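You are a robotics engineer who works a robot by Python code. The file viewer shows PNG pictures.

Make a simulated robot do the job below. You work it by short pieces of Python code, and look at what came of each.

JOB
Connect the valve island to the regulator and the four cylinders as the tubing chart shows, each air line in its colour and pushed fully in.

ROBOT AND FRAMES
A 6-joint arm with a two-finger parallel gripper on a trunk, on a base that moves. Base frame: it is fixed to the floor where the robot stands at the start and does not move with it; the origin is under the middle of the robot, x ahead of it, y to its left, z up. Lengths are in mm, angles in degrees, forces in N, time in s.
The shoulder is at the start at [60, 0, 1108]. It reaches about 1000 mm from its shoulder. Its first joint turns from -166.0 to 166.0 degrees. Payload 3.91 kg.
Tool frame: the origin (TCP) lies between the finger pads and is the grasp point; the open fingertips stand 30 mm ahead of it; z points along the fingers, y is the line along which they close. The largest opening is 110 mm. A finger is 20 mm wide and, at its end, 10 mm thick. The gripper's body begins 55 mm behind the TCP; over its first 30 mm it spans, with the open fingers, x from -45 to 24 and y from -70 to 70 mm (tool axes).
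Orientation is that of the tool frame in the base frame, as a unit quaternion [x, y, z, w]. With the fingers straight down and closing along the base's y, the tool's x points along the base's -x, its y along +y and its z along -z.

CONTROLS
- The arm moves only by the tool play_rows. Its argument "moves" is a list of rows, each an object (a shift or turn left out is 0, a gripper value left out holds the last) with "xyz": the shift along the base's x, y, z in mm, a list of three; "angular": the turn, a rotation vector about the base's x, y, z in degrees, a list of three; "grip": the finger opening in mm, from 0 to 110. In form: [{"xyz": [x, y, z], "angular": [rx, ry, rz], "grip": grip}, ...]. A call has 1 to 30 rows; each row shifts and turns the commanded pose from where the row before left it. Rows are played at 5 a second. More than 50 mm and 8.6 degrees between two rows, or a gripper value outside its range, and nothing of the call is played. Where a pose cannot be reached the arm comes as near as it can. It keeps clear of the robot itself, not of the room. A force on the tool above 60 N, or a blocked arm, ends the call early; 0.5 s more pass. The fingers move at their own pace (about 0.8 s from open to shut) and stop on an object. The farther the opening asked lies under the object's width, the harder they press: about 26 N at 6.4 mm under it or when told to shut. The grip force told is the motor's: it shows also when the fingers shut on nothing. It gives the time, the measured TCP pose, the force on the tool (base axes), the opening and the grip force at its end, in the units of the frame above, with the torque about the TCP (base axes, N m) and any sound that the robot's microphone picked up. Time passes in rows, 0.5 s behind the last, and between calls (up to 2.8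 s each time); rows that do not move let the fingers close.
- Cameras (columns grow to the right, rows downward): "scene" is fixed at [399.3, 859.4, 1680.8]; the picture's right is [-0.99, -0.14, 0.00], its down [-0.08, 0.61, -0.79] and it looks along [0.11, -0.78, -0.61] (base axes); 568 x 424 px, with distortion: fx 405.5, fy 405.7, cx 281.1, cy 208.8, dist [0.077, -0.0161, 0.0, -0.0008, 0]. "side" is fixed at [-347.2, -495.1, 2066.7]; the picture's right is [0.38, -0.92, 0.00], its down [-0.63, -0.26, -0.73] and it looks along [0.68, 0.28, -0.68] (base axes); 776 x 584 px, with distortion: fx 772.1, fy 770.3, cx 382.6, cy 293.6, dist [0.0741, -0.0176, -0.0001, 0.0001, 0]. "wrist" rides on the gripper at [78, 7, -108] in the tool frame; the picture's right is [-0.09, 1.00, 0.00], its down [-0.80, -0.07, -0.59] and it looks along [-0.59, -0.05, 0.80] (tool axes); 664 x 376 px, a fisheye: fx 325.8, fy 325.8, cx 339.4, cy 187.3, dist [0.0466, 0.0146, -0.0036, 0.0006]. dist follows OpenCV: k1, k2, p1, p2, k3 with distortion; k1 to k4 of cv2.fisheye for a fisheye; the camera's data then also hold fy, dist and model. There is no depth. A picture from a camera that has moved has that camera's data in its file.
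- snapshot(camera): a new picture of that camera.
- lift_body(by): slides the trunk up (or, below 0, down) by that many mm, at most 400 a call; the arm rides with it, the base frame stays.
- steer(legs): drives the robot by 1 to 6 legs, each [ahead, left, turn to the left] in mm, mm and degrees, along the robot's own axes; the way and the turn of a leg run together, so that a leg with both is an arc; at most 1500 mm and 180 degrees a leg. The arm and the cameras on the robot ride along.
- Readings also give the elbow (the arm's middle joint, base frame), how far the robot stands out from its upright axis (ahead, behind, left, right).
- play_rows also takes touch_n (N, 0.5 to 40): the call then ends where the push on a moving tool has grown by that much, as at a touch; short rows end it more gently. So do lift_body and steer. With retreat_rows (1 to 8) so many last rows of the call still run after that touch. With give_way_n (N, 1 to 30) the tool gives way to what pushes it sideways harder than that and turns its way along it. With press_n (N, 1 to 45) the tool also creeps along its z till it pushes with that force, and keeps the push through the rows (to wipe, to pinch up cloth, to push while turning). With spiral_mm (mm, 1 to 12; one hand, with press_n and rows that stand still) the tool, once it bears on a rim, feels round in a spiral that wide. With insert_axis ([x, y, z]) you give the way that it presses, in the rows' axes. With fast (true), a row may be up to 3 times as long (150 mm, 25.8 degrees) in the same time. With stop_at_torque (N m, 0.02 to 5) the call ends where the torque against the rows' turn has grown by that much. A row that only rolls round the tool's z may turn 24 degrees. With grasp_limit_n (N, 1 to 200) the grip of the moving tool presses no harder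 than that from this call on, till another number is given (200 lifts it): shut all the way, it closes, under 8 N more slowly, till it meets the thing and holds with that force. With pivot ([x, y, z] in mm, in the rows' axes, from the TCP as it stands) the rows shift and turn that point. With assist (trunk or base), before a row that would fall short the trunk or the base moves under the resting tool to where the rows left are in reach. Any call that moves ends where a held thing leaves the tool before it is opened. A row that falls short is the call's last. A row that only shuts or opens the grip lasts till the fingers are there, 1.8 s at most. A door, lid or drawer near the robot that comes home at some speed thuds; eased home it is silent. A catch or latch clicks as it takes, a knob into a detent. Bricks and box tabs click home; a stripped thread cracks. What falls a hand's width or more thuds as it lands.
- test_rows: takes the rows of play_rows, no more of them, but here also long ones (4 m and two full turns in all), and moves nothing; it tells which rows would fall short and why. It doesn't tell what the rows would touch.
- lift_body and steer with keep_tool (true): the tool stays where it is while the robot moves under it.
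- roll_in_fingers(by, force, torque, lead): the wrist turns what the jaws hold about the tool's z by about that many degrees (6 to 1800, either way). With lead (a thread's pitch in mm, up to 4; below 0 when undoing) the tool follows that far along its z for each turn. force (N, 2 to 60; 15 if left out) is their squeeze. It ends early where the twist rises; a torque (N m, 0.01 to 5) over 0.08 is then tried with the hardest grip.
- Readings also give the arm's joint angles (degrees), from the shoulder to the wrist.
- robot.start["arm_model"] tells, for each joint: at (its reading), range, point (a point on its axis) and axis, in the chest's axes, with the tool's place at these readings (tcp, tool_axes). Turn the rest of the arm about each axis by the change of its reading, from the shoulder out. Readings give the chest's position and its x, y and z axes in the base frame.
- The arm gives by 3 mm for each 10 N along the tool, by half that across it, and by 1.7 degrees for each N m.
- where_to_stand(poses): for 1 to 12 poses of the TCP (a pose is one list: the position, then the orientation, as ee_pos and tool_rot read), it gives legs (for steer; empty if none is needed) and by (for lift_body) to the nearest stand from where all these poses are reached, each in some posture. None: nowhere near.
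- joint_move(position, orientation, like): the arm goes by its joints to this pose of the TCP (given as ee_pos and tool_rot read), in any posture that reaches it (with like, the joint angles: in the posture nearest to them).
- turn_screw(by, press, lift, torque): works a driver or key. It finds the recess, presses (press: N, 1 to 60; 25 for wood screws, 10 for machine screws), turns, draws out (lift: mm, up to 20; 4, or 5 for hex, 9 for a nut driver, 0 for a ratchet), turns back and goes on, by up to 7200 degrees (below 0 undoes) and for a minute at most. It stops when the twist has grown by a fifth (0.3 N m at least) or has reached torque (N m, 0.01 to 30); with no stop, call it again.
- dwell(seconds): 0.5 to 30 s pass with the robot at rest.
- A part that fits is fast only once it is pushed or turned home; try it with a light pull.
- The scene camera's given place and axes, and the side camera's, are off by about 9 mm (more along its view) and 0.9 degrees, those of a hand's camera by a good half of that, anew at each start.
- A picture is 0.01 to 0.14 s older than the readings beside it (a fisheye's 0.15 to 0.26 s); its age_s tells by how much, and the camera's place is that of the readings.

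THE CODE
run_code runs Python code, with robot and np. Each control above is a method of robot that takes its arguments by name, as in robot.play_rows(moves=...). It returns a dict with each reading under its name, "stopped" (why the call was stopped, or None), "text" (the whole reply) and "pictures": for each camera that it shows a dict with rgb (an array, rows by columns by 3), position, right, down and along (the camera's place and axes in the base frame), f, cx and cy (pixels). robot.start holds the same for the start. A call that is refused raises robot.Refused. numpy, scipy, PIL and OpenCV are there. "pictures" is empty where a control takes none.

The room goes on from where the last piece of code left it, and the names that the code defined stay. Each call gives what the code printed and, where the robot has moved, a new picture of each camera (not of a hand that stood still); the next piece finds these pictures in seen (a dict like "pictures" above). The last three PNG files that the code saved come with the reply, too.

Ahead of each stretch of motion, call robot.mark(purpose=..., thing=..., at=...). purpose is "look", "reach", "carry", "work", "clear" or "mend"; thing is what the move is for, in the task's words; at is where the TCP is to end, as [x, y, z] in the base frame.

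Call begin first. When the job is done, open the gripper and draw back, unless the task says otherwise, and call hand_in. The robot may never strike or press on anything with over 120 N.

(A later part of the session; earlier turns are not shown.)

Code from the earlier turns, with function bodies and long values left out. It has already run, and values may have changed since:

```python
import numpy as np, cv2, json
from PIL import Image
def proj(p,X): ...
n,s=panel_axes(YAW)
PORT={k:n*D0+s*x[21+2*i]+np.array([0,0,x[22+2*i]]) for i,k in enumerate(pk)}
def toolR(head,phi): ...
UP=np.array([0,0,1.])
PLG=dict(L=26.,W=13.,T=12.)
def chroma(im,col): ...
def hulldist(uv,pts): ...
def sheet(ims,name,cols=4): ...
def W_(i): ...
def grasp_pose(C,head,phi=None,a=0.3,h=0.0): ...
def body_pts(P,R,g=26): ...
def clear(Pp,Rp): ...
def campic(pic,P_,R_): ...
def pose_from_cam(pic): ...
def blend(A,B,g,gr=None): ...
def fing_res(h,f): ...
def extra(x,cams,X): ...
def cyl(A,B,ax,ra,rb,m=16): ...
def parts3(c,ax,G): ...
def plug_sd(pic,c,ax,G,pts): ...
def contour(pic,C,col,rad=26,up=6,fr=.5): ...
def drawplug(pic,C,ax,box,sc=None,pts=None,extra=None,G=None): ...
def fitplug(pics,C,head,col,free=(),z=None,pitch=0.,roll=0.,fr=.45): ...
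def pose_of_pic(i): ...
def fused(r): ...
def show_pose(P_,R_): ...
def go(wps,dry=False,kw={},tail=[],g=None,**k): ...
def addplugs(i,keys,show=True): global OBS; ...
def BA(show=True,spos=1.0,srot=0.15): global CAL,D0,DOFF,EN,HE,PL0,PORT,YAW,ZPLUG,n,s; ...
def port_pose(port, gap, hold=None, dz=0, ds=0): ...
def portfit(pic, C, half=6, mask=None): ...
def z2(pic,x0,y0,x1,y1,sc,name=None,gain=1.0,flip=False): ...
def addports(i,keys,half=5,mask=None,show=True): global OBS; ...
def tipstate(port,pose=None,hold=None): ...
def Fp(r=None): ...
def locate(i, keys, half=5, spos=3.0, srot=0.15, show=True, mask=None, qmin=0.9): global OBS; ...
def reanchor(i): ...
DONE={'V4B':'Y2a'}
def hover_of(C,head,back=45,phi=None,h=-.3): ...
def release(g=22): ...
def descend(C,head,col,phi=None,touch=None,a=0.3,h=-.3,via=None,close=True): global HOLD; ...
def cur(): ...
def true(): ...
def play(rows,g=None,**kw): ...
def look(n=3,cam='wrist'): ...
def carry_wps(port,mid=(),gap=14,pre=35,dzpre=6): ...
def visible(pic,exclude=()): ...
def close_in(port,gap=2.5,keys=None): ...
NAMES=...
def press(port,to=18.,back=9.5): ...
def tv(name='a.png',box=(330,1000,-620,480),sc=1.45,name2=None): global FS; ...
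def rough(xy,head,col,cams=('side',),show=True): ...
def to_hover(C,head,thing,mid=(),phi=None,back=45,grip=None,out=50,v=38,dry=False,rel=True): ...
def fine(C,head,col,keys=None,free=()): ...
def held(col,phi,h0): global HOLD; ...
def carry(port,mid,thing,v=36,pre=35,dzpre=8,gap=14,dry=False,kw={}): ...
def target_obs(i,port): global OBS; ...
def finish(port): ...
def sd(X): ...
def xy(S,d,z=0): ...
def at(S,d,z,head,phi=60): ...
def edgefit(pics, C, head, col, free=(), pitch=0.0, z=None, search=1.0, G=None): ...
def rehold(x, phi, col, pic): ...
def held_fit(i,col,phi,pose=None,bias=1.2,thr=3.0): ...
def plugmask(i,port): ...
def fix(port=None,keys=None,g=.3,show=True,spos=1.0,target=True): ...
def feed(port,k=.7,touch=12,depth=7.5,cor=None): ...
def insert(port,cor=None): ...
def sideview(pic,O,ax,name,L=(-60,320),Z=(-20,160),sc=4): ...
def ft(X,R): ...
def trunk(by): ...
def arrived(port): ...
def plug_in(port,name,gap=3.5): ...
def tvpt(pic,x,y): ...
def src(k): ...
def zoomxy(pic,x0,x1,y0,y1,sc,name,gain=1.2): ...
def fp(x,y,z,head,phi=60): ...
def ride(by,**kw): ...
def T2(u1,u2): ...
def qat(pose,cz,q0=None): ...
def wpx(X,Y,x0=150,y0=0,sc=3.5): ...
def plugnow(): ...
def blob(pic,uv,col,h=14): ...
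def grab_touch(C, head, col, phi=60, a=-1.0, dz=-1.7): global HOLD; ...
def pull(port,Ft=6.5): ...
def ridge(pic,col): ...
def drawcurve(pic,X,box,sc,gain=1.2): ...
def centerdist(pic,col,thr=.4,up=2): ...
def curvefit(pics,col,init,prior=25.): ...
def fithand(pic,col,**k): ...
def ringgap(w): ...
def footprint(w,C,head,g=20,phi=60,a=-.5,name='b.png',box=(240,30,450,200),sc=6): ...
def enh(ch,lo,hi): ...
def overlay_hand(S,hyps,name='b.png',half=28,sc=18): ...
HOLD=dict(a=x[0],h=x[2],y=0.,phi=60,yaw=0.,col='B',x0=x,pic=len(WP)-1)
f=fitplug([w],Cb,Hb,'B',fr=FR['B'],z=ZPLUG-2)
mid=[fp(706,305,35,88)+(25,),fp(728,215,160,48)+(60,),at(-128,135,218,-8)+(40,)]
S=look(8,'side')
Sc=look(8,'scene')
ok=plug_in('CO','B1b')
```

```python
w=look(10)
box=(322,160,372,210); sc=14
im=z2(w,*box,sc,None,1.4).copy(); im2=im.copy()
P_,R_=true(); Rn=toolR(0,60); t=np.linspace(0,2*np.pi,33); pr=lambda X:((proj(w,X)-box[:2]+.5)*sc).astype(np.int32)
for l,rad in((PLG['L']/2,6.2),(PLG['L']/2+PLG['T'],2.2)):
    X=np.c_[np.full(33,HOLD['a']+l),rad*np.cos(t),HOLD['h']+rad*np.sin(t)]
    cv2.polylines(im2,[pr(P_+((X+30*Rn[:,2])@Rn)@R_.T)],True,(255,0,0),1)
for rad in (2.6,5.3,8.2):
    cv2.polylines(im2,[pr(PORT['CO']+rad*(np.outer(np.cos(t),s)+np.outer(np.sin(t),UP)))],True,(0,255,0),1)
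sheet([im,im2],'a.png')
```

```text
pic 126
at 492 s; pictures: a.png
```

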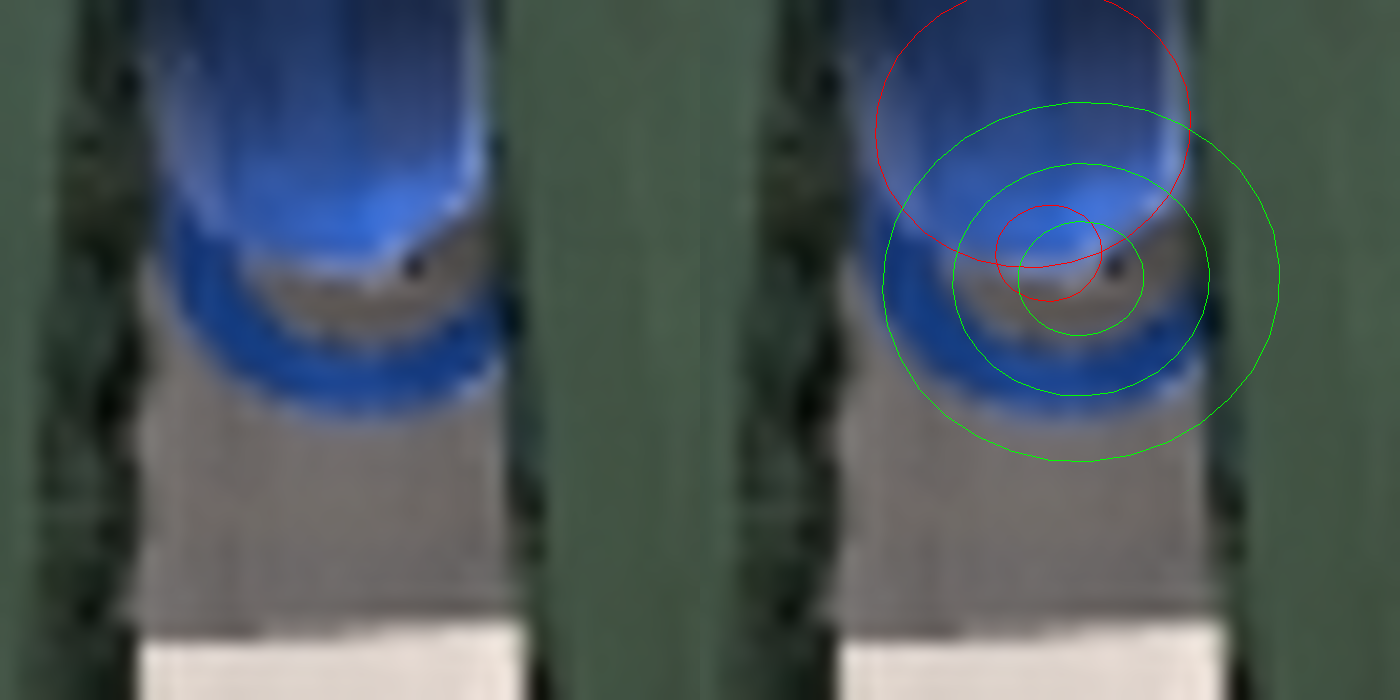

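```python
robot.mark(purpose='work',thing='air line into '+NAMES['CO'],at=port_pose('CO',-12)[0].round().tolist())
P_,R_=cur(); cor=-0.9*s-0.3*UP
r=go([(P_+cor-1.0*n,R_,.3),(P_+cor+7*n,R_)],v=2.4,ramp=.6,kw=dict(touch_n=12))
print('  fed: tip',tipstate('CO',true()),'cmd',tipstate('CO',cur()),'F',Fp())
if tipstate('CO',true())[0]>2.8:
    ok=finish('CO')
    if ok: DONE['CO']='B1b'
else:
    w=look(6); z2(w,*box,sc,'a.png',1.4)
```

```text
t 493.0 pos [858.3, 57.7, 1049.3] head -14.9 phi 60.5 roll -0.2 F [-7.3, 1.0, -2.1] T [0.08, 0.28, -0.02] g 11.5 26.0 q [ -9.3  50.4  49.1 -14.6  54.1  30.1] chest [50.3, 40.4, 1008.2] STOP None
    ["joints allow a turn about the tool's z of: [140.0, -200.0]"]
   read-cmd (n,s,z) [-1.2 -0.2  1.7] [-0.07  0.62 -0.05]
  fed: tip [ 6.2 -1.3  0.2] cmd [ 7.7 -1.2 -1. ] F [-7.3  0.9 -2.1]
t 494.2 pos [864.7, 55.8, 1048.1] head -15.0 phi 61.2 roll -0.2 F [-18.0, 3.7, -1.3] T [0.09, 0.41, -0.03] g 11.5 26.7 q [ -8.9  51.7  46.6 -13.9  55.8  29.1] chest [49.1, 42.0, 1008.0] STOP None
    ["joints allow a turn about the tool's z of: [140.0, -200.0]", 'heard: snap']
   read-cmd (n,s,z) [-4.8  0.   0.5] [ 0.16  1.29 -0.14]
  pressed: tip [12.6 -1.  -1.5] cmd [18.  -1.2 -1. ] F [-18.3   1.1  -1.3] ['heard: snap']
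t 495.6 pos [862.3, 55.5, 1047.5] head -14.6 phi 59.6 roll 0.2 F [9.3, 0.6, -2.4] T [0.04, -0.17, 0.12] g 11.5 25.8 q [ -9.1  50.1  49.8 -14.8  52.6  30. ] chest [52.4, 39.8, 1008.4] STOP None
    ['mean force: [9.17, 0.15, -2.34]', "joints allow a turn about the tool's z of: [140.0, -200.0]"]
   read-cmd (n,s,z) [ 4.2  0.9 -0.1] [ 0.08 -0.35  0.26]
pic 127
  no port seen
  tip in/right/up [11.  -0.6 -0.9]  commanded [ 6.7 -1.2 -1. ]
  pulled: F [ 8.8 -2.5 -2.3] [] ring 
HOLDS
at 496 s; pictures: scene, wrist, side, a.png
```

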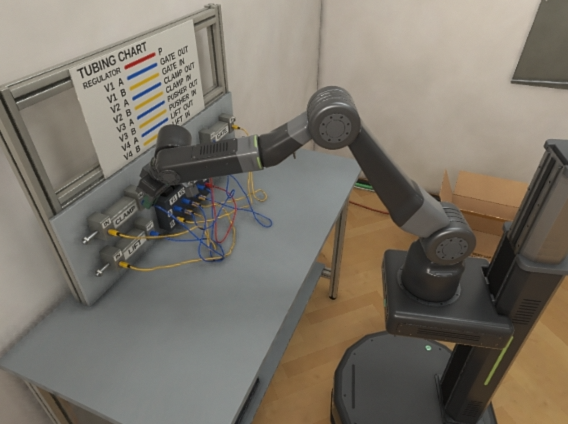

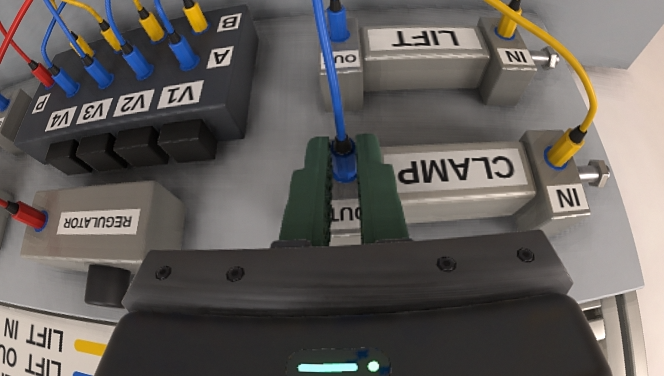

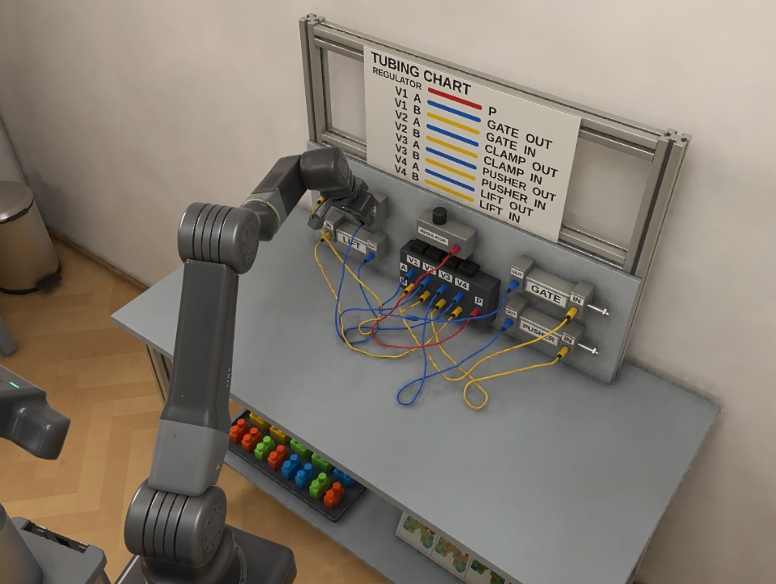

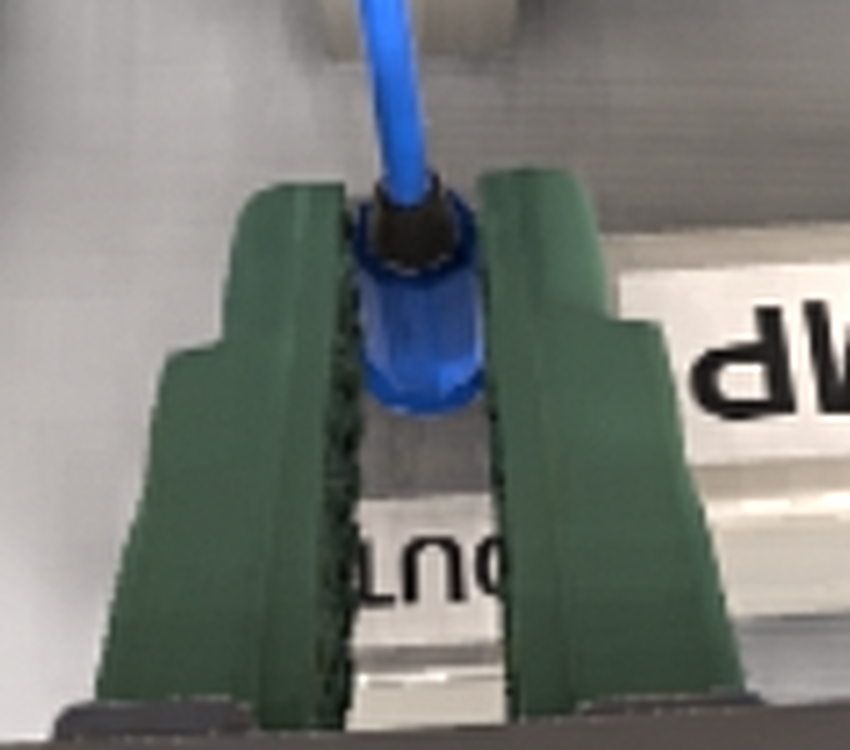

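```python
P_,R_=cur(); end=at(-170,310,280,-22)
wps=[(P_-60*R_[:,2],R_,30),end]
go(wps,dry=True,v=36)
release()
robot.mark(purpose='clear',thing='connected air lines',at=end[0].round().tolist())
r=go(wps,v=36,tail=[{},{}],grip=60,gat=.4)
w=look(8); z2(w,0,0,664,280,2,'a.png',1.2)
S=look(16,'side'); z2(S,295,165,625,425,4,'b.png',1.2)
z2(S,355,35,595,225,5,'c.png',1.1)
```

```text
11 rows; q min [-33.  18.  51. -29.  53.  31.   0.] max [ -9.  50.  89. -15.  59.  67.   0.] end [-33.  18.  89. -29.  59.  67.   0.] dq [3. 4. 6. 2. 2. 5. 0.] clear of face plane 13, lowest 194.0 over table
released 21.9 [0.8 0.1 0. ]
t 499.6 pos [592.6, 188.5, 1135.9] head -22.1 phi 59.9 roll 0.1 F [-0.7, 0.1, -0.6] T [0.01, 0.01, 0.0] g 59.8 0.1 q [-33.2  18.   88.3 -28.7  58.8  67.2] chest [49.5, 40.7, 1007.7] STOP None
    ['mean force: [-0.19, -0.37, -0.23]', "joints allow a turn about the tool's z of: [100.0, -240.0]"]
   read-cmd (n,s,z) [-2.5 -2.5  1.3] [ 0.04 -0.12 -0.06]
pic 128
at 500 s; pictures: scene, wrist, side, a.png, b.png, c.png
```

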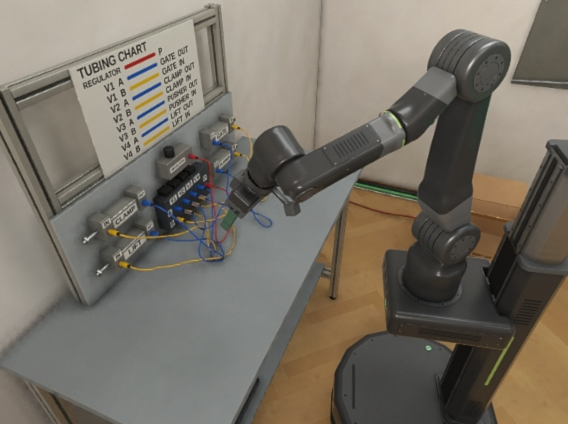

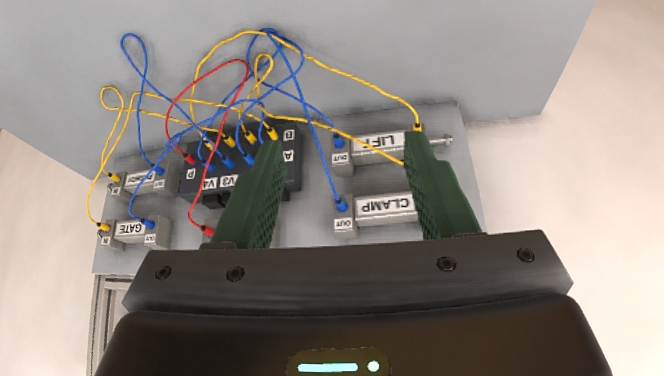

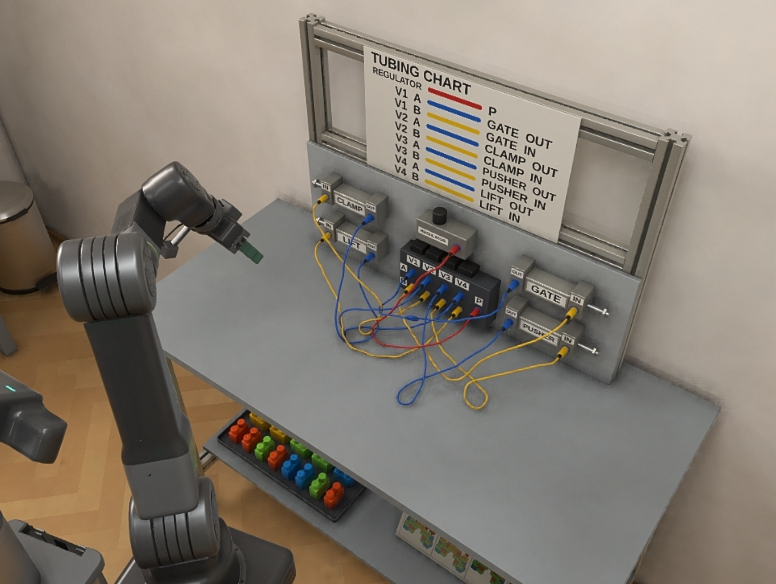

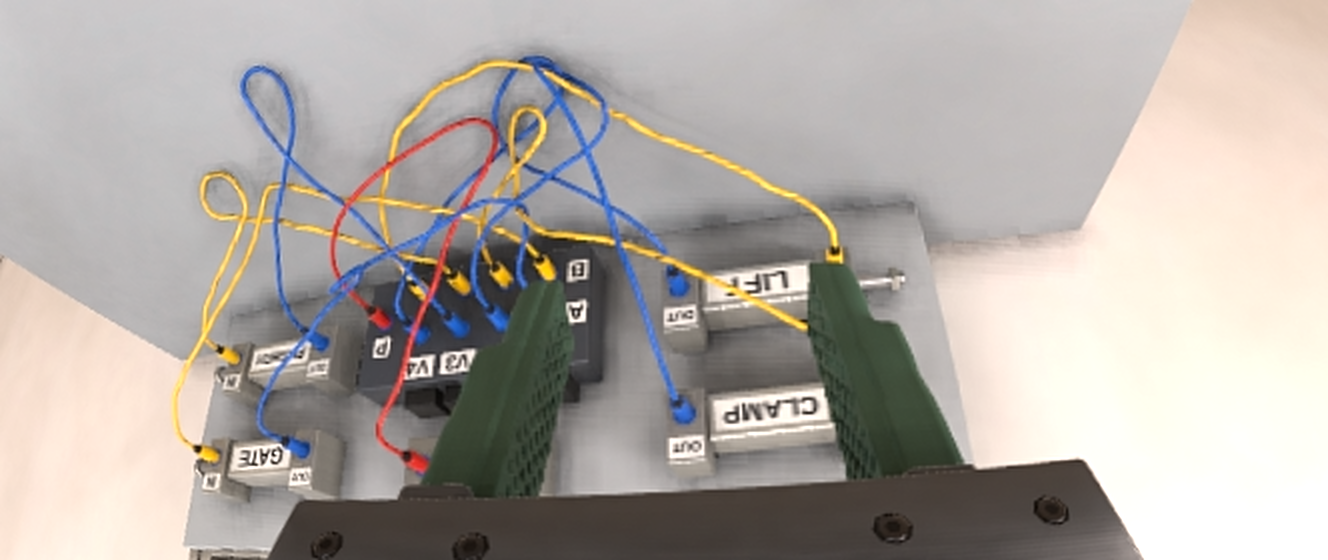

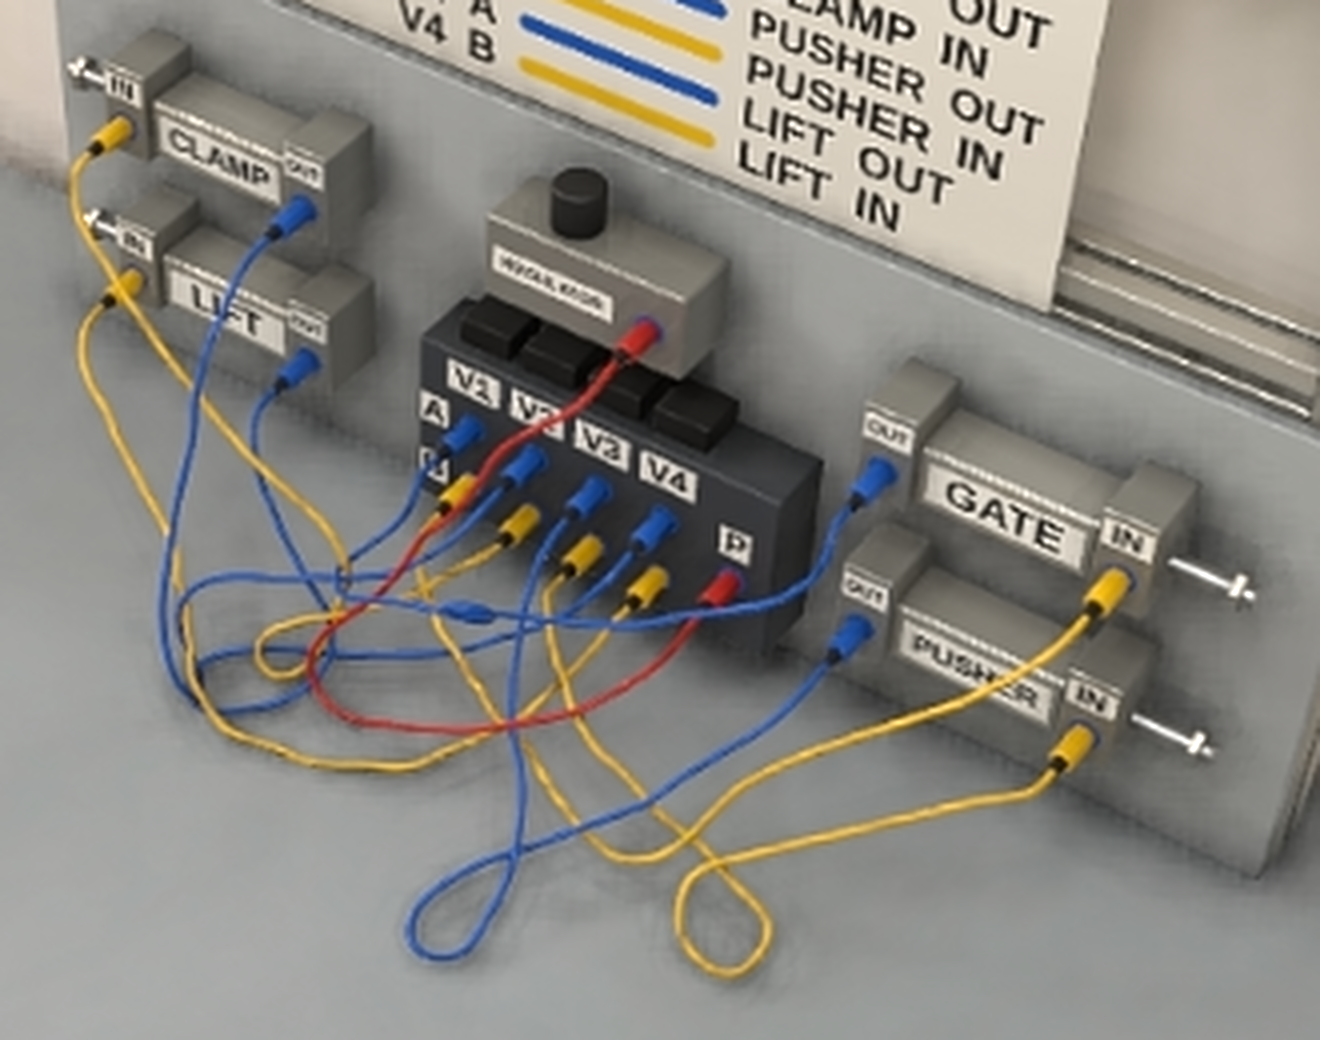

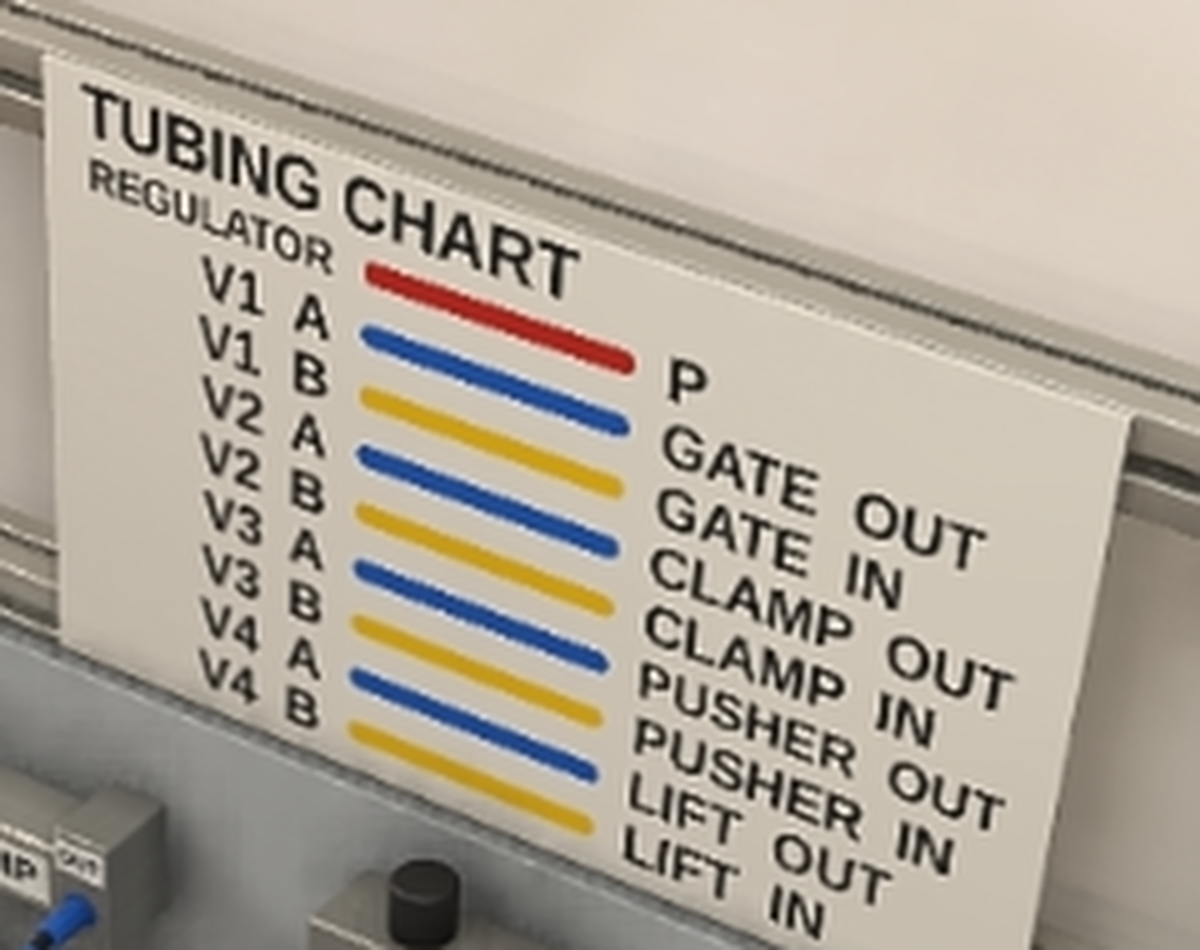

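```python
Sc=look(16,'scene')
sheet([z2(S,325,300,385,360,9,None,1.4),z2(w,235,15,315,95,7,None,1.4),z2(Sc,185,222,235,272,11,None,1.4)],'a.png')
tiles=[]; t=np.linspace(0,2*np.pi,25)
for k in ['REG','P','V1A','V1B','V2A','V2B','V3A','V3B','V4A','V4B','GO','GI','CO','CI','PO','PI','LO','LI']:
    c=proj(S,PORT[k]-14*n)[0]; bx=(int(c[0]-12),int(c[1]-12),int(c[0]+12),int(c[1]+12)); im=z2(S,*bx,10,None,1.2).copy()
    for l,rad in((0,8.2),(PLG['L'],6.2),(PLG['L']+8,2.8)):
        X=PORT[k]-l*n+rad*(np.outer(np.cos(t),s)+np.outer(np.sin(t),UP))
        cv2.polylines(im,[((proj(S,X)-bx[:2]+.5)*10).astype(np.int32)],True,(0,255,0),1)
    cv2.putText(im,k,(4,18),0,.6,(255,0,255),2); tiles.append(im)
Image.fromarray(np.vstack([np.hstack(tiles[i:i+6]) for i in (0,6,12)])).save('b.png')
```

```text
at 500 s; pictures: a.png, b.png
```

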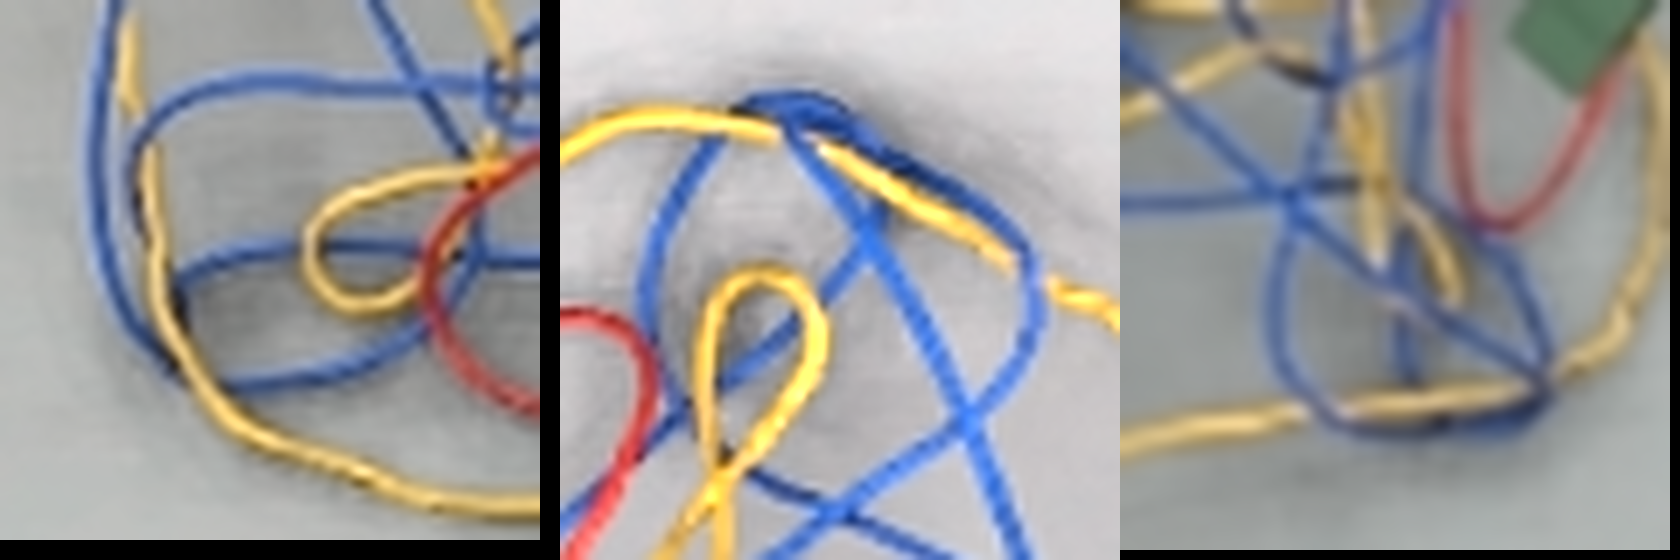

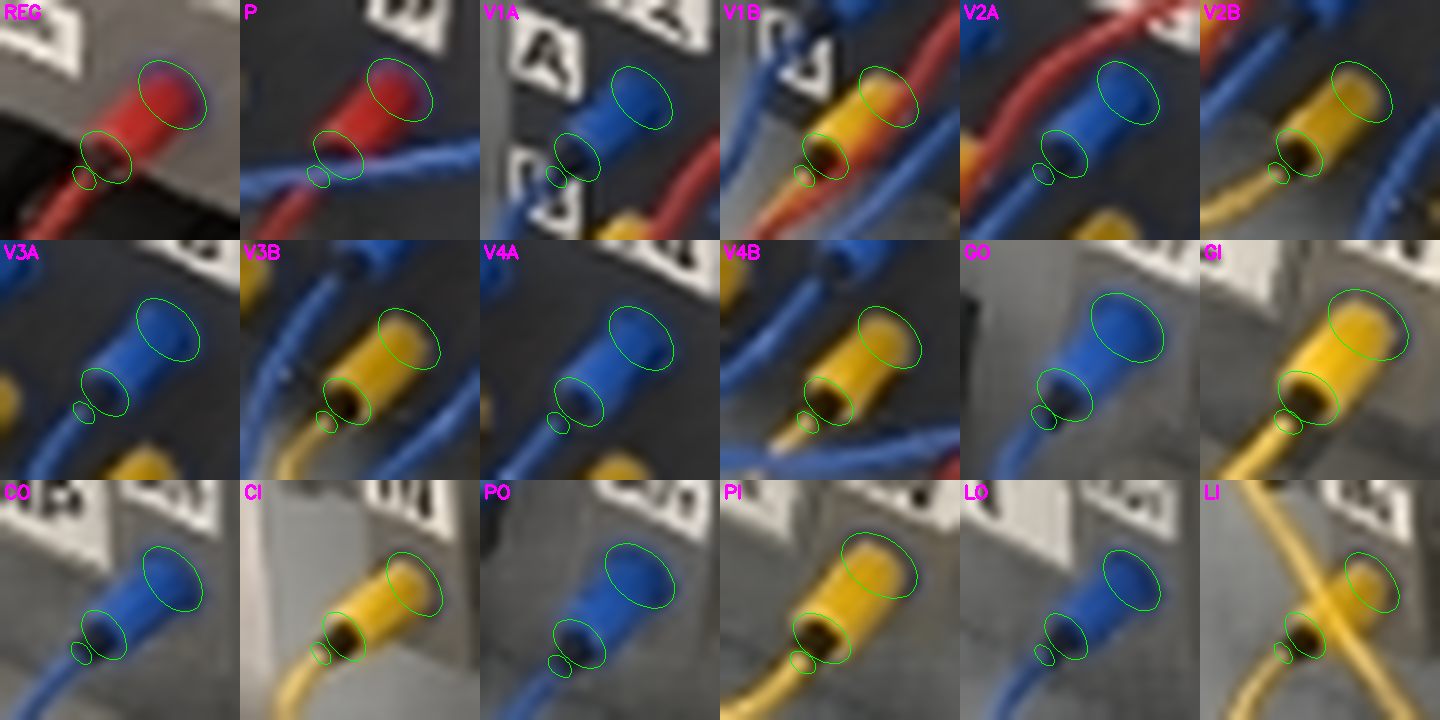

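Request:
hand_in()

```text
Handed in.
```

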